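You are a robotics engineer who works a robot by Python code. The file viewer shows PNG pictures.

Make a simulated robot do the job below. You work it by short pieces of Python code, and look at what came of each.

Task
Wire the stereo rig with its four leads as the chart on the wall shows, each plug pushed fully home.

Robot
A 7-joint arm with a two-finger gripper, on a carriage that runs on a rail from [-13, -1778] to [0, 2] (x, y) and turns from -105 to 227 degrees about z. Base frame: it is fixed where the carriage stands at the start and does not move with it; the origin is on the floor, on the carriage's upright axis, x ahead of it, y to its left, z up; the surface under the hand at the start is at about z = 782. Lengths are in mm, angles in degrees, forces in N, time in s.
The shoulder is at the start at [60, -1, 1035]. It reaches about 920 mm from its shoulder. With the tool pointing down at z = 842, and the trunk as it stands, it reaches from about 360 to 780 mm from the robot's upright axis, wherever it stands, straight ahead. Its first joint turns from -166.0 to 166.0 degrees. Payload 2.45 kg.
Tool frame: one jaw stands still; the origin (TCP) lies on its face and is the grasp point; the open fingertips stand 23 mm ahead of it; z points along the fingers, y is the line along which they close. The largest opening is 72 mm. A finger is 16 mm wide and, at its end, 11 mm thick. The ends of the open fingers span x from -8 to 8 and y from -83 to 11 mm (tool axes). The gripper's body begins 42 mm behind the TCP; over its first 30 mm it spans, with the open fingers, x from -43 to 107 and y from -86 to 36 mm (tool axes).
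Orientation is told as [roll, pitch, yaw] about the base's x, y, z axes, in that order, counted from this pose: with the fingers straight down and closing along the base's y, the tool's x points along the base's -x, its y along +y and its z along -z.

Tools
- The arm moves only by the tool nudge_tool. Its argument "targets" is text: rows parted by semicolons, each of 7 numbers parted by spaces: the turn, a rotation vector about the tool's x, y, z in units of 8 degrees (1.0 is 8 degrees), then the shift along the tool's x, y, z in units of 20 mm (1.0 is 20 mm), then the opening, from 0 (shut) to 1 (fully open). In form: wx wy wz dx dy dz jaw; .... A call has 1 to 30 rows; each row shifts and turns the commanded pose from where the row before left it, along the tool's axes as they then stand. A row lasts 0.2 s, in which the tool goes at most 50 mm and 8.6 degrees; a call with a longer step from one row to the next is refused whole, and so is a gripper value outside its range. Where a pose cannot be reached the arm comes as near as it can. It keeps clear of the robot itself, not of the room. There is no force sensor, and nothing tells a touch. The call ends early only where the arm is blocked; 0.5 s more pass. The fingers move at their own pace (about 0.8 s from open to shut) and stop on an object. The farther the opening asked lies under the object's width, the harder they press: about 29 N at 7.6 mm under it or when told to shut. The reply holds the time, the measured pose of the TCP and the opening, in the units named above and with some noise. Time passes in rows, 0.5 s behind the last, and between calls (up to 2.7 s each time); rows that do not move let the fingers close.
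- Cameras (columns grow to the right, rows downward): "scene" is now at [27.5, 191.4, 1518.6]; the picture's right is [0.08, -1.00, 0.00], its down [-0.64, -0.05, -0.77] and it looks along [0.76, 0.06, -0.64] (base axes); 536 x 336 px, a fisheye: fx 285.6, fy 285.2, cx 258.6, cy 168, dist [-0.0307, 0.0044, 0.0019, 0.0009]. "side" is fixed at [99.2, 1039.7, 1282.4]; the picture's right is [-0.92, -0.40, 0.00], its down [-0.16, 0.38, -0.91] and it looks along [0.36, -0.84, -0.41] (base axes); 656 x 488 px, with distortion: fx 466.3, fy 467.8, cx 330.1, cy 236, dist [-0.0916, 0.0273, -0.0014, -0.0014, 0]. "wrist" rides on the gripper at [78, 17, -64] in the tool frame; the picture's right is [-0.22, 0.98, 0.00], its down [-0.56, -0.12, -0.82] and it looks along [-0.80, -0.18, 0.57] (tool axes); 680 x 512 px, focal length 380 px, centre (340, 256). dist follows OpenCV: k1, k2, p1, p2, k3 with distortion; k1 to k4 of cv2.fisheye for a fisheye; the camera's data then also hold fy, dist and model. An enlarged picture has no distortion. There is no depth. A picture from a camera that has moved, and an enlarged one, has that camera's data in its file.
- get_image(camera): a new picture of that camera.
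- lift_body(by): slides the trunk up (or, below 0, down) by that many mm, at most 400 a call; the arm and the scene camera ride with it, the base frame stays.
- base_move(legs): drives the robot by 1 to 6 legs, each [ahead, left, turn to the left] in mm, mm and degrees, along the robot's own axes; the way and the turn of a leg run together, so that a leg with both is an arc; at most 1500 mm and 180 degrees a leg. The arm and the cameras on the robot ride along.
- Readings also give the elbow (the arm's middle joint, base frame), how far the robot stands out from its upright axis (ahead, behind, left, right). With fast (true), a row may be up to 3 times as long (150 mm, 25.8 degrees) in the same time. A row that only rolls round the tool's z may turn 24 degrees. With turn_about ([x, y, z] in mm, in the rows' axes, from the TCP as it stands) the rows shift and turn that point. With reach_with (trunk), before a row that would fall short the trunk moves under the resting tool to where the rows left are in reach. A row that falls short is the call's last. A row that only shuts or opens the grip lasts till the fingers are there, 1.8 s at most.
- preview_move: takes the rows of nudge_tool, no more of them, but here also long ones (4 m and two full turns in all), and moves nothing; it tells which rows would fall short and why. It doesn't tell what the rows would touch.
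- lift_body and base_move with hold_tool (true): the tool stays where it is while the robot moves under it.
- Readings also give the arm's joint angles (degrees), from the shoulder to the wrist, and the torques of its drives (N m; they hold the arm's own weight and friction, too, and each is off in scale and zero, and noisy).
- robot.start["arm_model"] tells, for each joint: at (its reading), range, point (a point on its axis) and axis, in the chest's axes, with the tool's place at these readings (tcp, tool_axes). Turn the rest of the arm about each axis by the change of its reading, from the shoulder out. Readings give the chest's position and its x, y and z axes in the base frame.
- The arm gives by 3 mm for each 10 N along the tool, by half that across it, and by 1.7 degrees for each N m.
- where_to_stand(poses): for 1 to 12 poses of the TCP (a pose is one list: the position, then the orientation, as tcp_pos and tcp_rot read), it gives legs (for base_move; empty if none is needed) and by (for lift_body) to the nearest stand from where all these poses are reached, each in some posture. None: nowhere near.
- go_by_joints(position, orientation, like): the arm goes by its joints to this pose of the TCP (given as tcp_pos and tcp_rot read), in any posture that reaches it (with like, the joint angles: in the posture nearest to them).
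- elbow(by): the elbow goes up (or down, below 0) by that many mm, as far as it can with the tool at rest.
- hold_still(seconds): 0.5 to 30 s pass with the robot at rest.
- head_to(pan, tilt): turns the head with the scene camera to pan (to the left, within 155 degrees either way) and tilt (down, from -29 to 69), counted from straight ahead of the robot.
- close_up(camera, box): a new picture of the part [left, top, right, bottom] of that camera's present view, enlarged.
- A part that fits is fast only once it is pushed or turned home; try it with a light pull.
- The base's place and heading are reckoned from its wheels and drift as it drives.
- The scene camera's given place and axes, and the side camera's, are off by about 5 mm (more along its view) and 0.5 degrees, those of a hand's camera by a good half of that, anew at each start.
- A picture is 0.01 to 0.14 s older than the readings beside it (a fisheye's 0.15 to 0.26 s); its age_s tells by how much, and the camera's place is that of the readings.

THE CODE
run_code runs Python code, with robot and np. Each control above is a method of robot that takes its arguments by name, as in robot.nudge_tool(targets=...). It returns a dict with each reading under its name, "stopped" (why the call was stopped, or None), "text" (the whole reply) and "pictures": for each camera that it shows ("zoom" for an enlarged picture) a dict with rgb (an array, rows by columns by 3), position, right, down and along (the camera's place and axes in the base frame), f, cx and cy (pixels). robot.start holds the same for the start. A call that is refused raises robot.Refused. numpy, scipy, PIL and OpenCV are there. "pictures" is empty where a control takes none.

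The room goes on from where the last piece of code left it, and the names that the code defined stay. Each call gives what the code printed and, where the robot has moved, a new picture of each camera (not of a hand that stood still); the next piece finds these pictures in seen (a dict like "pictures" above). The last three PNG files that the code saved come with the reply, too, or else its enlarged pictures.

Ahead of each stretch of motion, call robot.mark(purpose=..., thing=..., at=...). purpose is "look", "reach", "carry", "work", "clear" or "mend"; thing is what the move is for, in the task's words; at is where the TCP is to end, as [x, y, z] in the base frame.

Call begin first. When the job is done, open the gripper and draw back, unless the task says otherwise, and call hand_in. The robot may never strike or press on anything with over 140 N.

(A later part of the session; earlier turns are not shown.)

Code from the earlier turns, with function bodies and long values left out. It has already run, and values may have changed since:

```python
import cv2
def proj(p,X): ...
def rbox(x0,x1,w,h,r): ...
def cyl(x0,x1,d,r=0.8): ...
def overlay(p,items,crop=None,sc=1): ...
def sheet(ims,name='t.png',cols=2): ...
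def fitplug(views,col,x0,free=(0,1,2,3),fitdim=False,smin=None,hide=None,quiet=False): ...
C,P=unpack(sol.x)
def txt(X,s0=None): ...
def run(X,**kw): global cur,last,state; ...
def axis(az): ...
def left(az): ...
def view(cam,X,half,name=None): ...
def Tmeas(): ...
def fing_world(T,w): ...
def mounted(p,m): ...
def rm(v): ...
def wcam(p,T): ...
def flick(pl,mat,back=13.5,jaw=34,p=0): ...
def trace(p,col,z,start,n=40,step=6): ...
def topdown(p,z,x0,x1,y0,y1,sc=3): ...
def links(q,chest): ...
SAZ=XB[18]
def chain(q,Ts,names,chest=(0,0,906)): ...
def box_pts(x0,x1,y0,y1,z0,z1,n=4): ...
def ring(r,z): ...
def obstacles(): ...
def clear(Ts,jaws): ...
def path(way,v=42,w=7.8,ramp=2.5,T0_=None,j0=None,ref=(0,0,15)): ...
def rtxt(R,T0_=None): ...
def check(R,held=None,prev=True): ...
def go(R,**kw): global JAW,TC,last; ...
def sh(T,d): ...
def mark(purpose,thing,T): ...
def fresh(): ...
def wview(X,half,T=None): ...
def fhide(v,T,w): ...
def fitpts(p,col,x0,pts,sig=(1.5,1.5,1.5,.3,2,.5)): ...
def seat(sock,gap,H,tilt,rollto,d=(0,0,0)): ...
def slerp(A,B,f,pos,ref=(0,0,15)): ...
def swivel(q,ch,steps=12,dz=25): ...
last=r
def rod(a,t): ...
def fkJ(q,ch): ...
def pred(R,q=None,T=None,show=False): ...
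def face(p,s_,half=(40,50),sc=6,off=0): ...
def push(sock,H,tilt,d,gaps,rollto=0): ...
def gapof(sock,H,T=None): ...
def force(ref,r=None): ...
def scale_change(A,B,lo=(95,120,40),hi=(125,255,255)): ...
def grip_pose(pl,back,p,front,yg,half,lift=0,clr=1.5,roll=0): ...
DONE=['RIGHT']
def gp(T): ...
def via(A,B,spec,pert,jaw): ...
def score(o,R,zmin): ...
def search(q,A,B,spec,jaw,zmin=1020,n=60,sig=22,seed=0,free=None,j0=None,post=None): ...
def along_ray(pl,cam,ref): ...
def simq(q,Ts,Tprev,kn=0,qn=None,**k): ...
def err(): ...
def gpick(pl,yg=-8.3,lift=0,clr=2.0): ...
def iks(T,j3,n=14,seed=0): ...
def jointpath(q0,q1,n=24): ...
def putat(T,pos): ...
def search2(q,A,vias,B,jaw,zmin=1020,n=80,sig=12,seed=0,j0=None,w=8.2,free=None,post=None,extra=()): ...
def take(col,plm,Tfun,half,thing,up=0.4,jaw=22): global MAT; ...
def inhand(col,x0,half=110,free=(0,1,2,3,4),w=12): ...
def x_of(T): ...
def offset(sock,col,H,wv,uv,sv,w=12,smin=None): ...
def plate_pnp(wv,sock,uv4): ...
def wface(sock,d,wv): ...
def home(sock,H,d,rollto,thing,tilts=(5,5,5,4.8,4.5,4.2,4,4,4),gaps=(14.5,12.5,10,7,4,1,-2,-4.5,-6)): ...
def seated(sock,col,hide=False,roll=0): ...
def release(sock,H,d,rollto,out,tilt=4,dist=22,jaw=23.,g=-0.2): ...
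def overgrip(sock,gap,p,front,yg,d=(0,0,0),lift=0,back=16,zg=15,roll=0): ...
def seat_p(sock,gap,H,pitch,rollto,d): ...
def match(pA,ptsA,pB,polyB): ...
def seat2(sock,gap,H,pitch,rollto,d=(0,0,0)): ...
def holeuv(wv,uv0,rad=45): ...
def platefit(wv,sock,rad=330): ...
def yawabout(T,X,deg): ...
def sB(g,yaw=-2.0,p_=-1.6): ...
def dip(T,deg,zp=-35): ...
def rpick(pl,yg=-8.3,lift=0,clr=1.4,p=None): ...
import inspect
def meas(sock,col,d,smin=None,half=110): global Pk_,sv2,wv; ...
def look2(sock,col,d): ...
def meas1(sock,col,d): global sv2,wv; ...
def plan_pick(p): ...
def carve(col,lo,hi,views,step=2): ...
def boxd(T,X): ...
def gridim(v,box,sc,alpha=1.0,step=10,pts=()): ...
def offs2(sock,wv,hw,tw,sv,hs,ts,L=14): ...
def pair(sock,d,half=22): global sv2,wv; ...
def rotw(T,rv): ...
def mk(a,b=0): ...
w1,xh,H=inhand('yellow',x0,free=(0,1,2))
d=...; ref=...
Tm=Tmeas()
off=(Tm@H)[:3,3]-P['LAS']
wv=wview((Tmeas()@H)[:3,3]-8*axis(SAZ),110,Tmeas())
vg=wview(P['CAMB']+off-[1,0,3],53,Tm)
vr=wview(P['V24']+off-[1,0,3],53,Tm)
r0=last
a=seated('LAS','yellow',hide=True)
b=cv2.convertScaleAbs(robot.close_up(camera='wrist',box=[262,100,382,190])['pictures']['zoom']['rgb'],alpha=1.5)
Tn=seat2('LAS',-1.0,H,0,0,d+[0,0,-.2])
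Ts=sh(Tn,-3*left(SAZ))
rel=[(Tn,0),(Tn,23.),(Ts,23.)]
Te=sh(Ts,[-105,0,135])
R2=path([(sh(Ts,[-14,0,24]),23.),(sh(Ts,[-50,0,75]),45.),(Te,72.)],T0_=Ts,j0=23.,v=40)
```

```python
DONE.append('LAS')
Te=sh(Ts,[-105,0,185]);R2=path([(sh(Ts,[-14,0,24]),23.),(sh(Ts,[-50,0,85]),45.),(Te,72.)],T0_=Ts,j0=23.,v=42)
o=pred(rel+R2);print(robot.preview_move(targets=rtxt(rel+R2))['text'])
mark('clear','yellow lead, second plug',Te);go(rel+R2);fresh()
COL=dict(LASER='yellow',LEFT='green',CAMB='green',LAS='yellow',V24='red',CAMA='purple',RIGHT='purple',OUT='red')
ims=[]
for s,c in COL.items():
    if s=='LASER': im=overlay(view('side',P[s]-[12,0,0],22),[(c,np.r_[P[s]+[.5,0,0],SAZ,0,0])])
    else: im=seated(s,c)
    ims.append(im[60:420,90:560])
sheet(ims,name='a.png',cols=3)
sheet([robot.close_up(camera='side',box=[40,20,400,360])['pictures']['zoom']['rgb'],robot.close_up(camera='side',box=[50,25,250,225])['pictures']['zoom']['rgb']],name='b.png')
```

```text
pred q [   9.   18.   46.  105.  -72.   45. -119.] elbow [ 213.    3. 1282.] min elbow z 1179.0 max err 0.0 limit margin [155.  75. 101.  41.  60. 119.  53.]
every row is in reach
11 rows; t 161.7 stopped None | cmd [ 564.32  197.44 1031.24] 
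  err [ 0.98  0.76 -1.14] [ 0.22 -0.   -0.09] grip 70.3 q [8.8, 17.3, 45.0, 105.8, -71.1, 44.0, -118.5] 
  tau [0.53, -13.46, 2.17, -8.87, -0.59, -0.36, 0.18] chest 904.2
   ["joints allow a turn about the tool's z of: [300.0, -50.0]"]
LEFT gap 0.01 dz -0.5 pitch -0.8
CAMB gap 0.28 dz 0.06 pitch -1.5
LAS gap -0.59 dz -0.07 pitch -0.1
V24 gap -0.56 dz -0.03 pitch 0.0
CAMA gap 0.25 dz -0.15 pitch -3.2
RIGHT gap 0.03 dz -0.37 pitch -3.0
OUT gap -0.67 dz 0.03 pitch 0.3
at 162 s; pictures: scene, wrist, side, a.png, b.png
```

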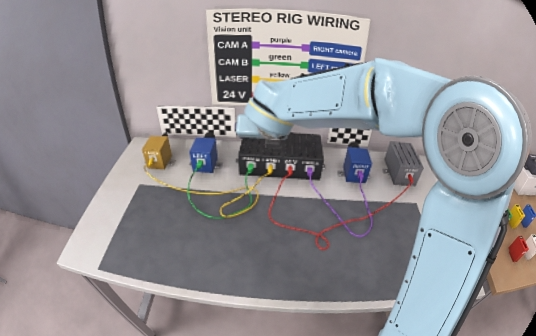

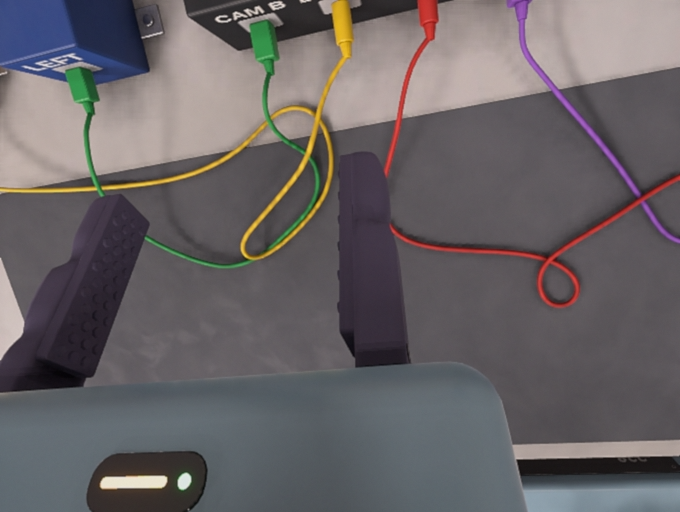

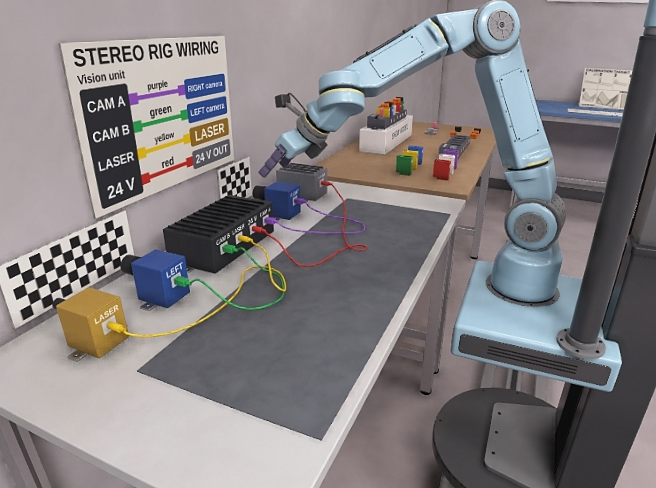

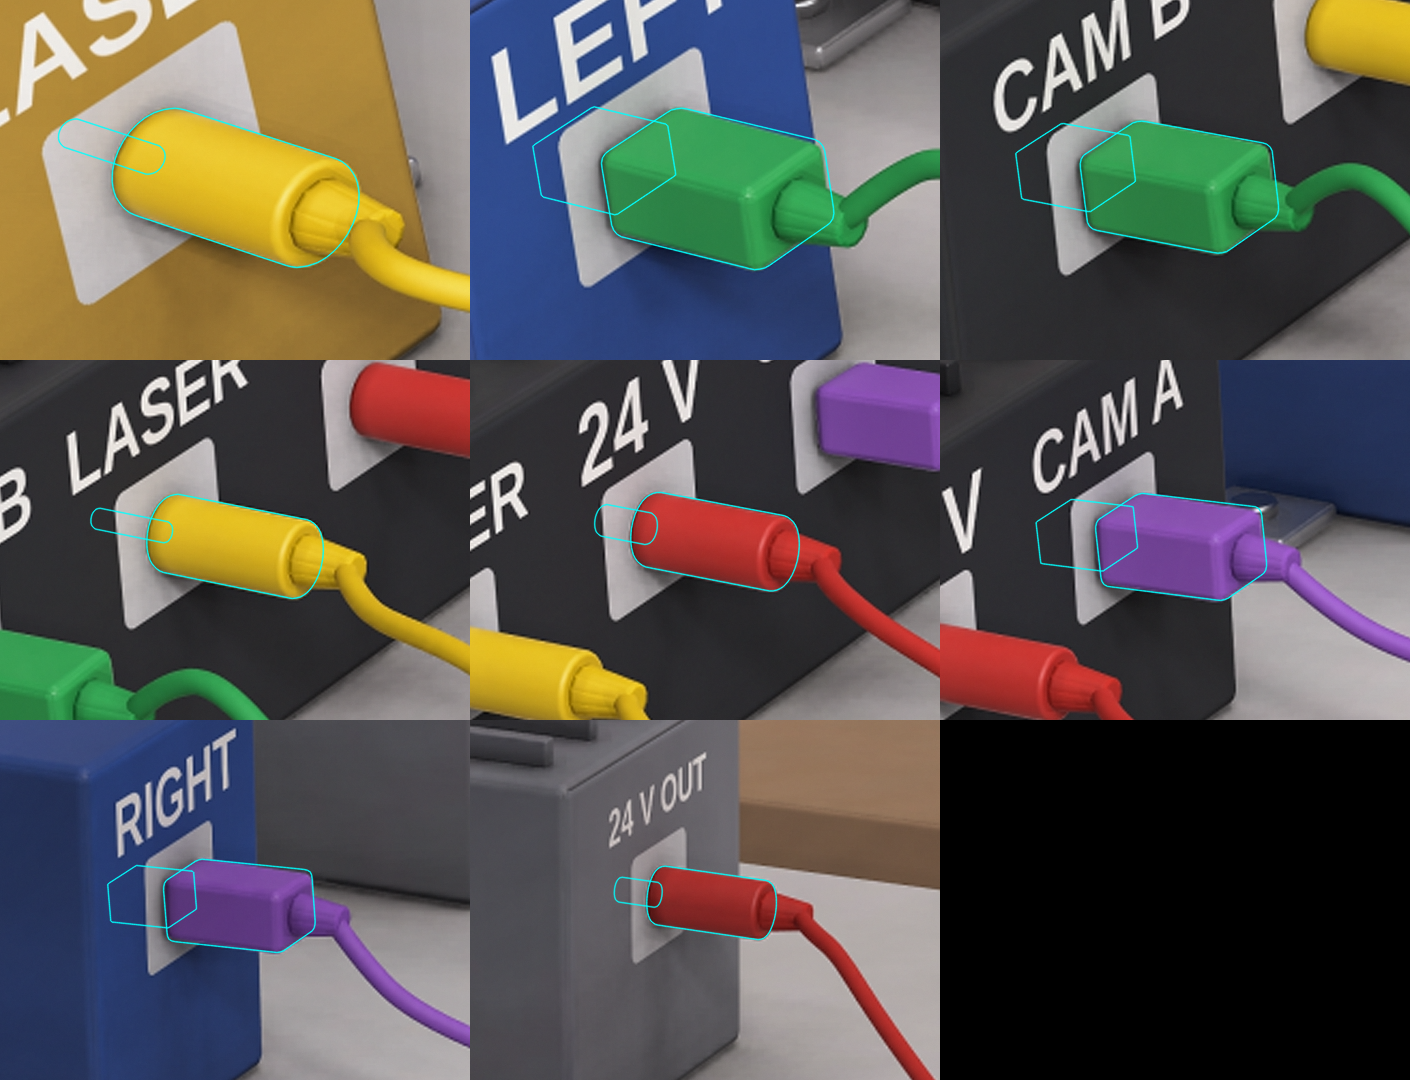

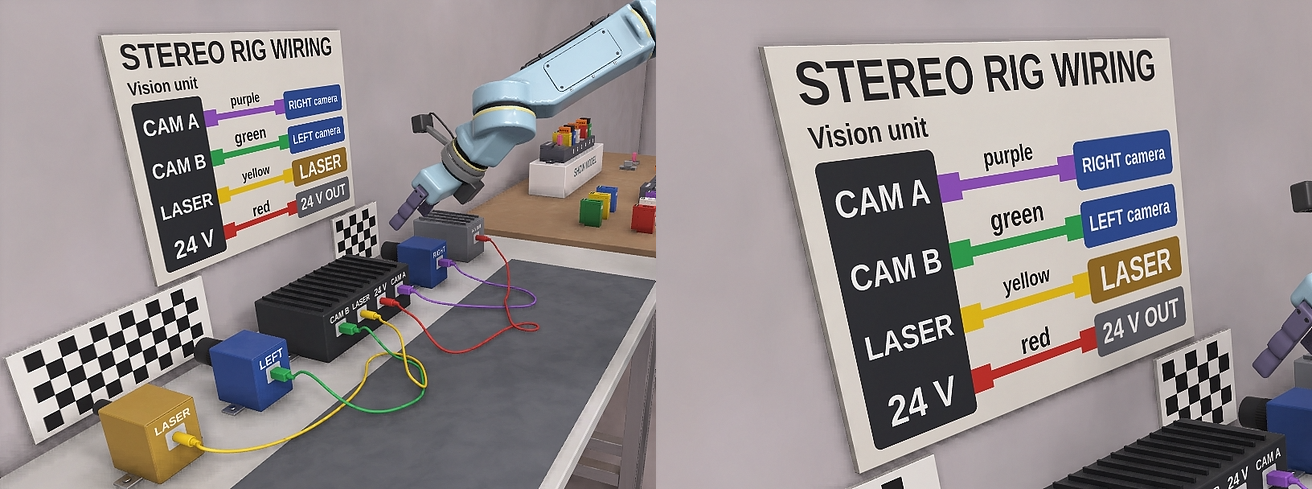

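```python
ims=[];VV={}
for s in('LEFT','CAMB','CAMA','RIGHT'):
    c=COL[s];v=view('side',P[s]-[14,0,0],22);v2=view('scene',P[s]-[14,0,0],18);VV[s]=(v,v2)
    x=np.r_[P[s],SAZ,0,0]
    xs=fitplug([v,v2],c,x,free=(0,1,2,3,4,5),fitdim=True);print('   ',s,xs-x)
    for vv in(v,v2):
        uv=proj(vv,P[s]-[14,0,0]).astype(int);im=overlay(vv,[(c,x)],sc=2)
        ims.append(im[max(0,2*uv[1]-220):2*uv[1]+220,max(0,2*uv[0]-340):2*uv[0]+340])
sheet(ims[0::2],name='a.png');sheet(ims[1::2],name='b.png')
```

```text
green [698.83 427.09 826.33  -0.7    0.34  -0.48] [25.5  15.61 12.69] med res 0.05
    LEFT [-0.16  0.21 -0.16 -0.19  0.34 -0.48]
green [697.21 266.53 826.52  -1.28  -1.98  -1.8 ] [25.74 15.55 12.94] med res 0.09
    CAMB [-0.34 -0.    0.03 -0.77 -1.98 -1.8 ]
purple [695.62  86.03 826.52  -2.19  -2.5   -0.38] [25.71 15.58 12.55] med res 0.1
    CAMA [-0.34 -0.17  0.02 -1.68 -2.5  -0.38]
purple [694.32 -74.23 826.48  -1.03  -1.13   1.05] [25.57 15.94 12.53] med res 0.12
    RIGHT [-0.3  -0.05 -0.01 -0.52 -1.13  1.05]
at 162 s; pictures: a.png, b.png
```

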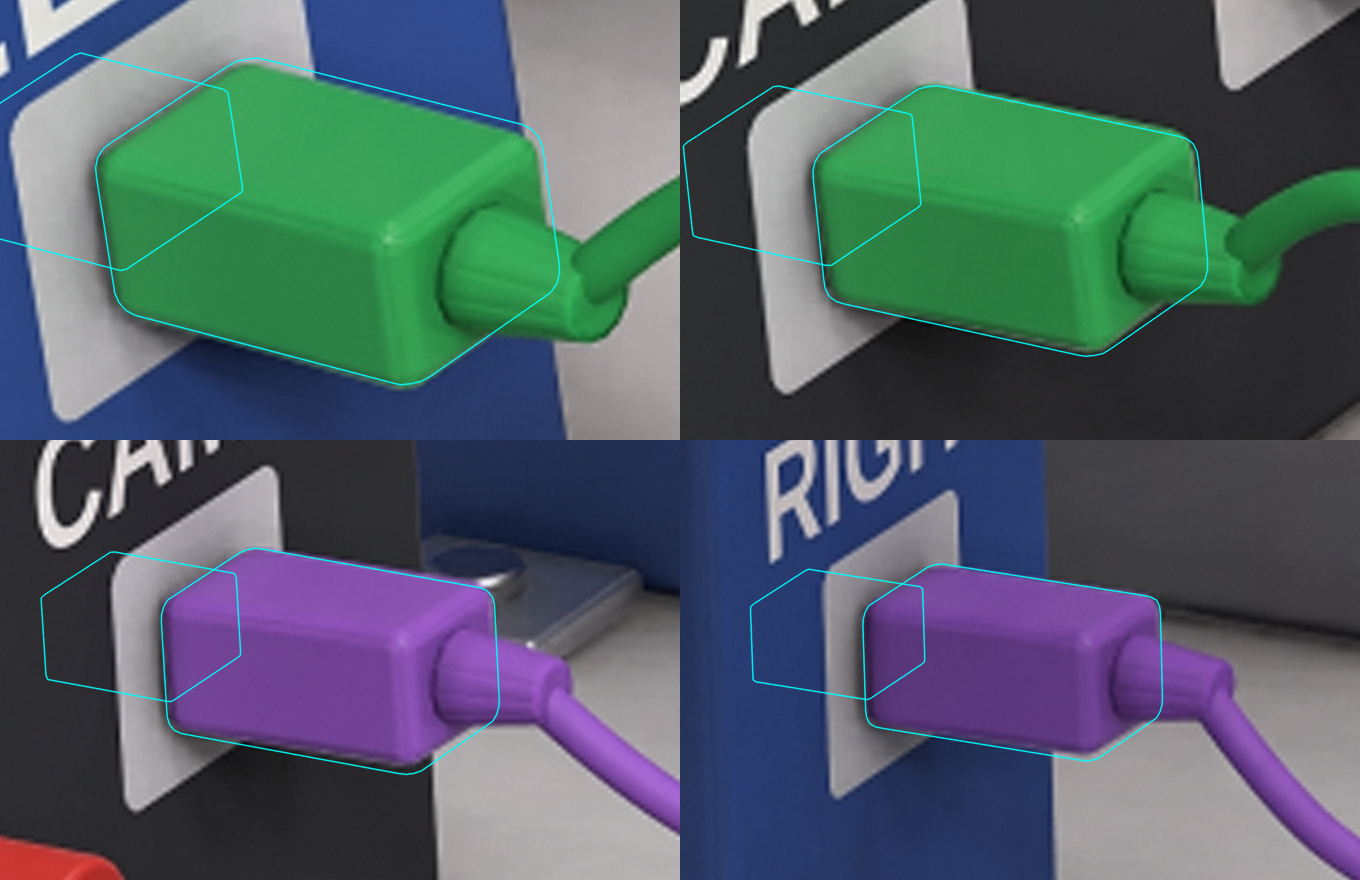

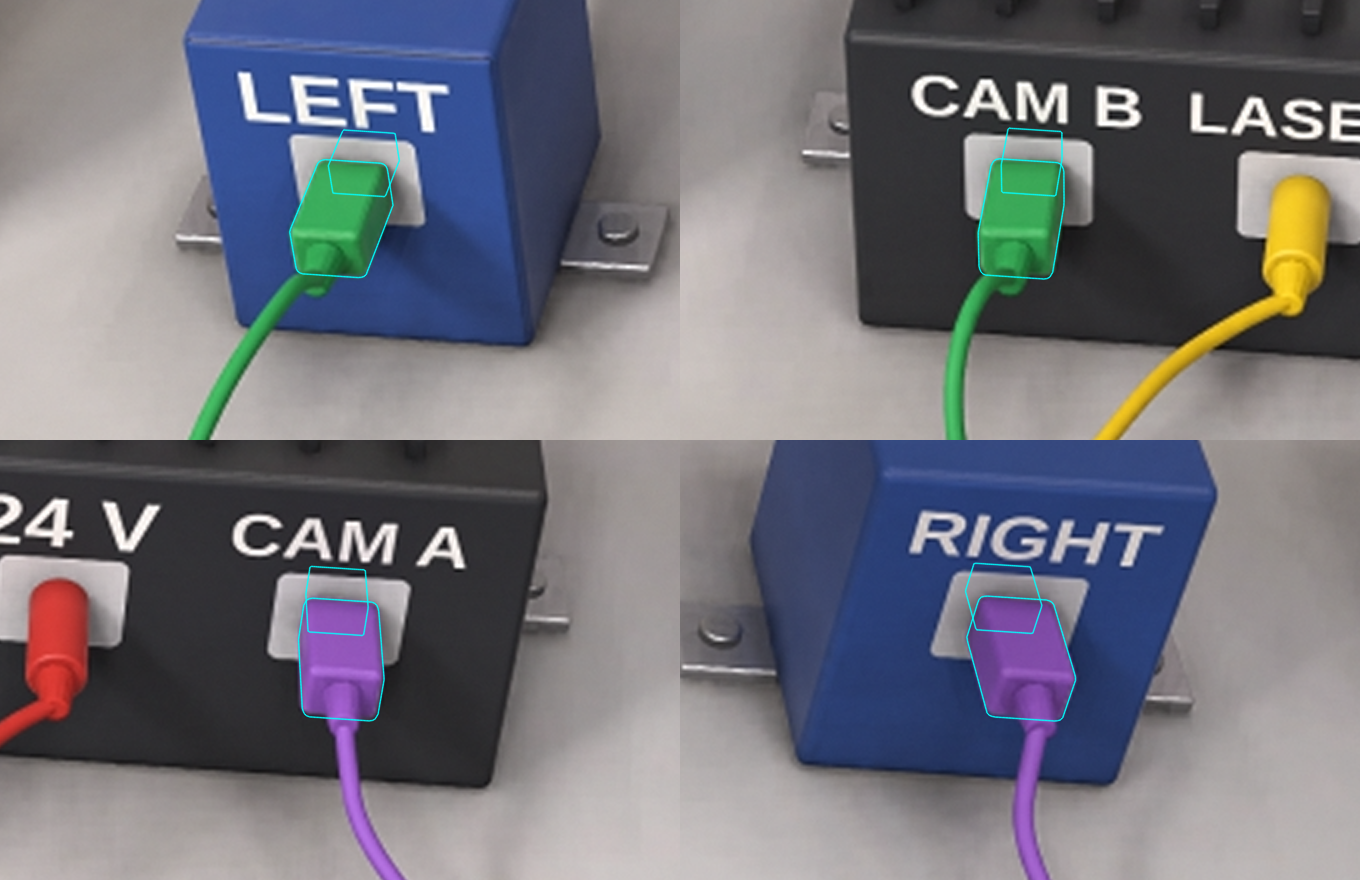

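Request:
hand_in()

```text
Handed in.
```

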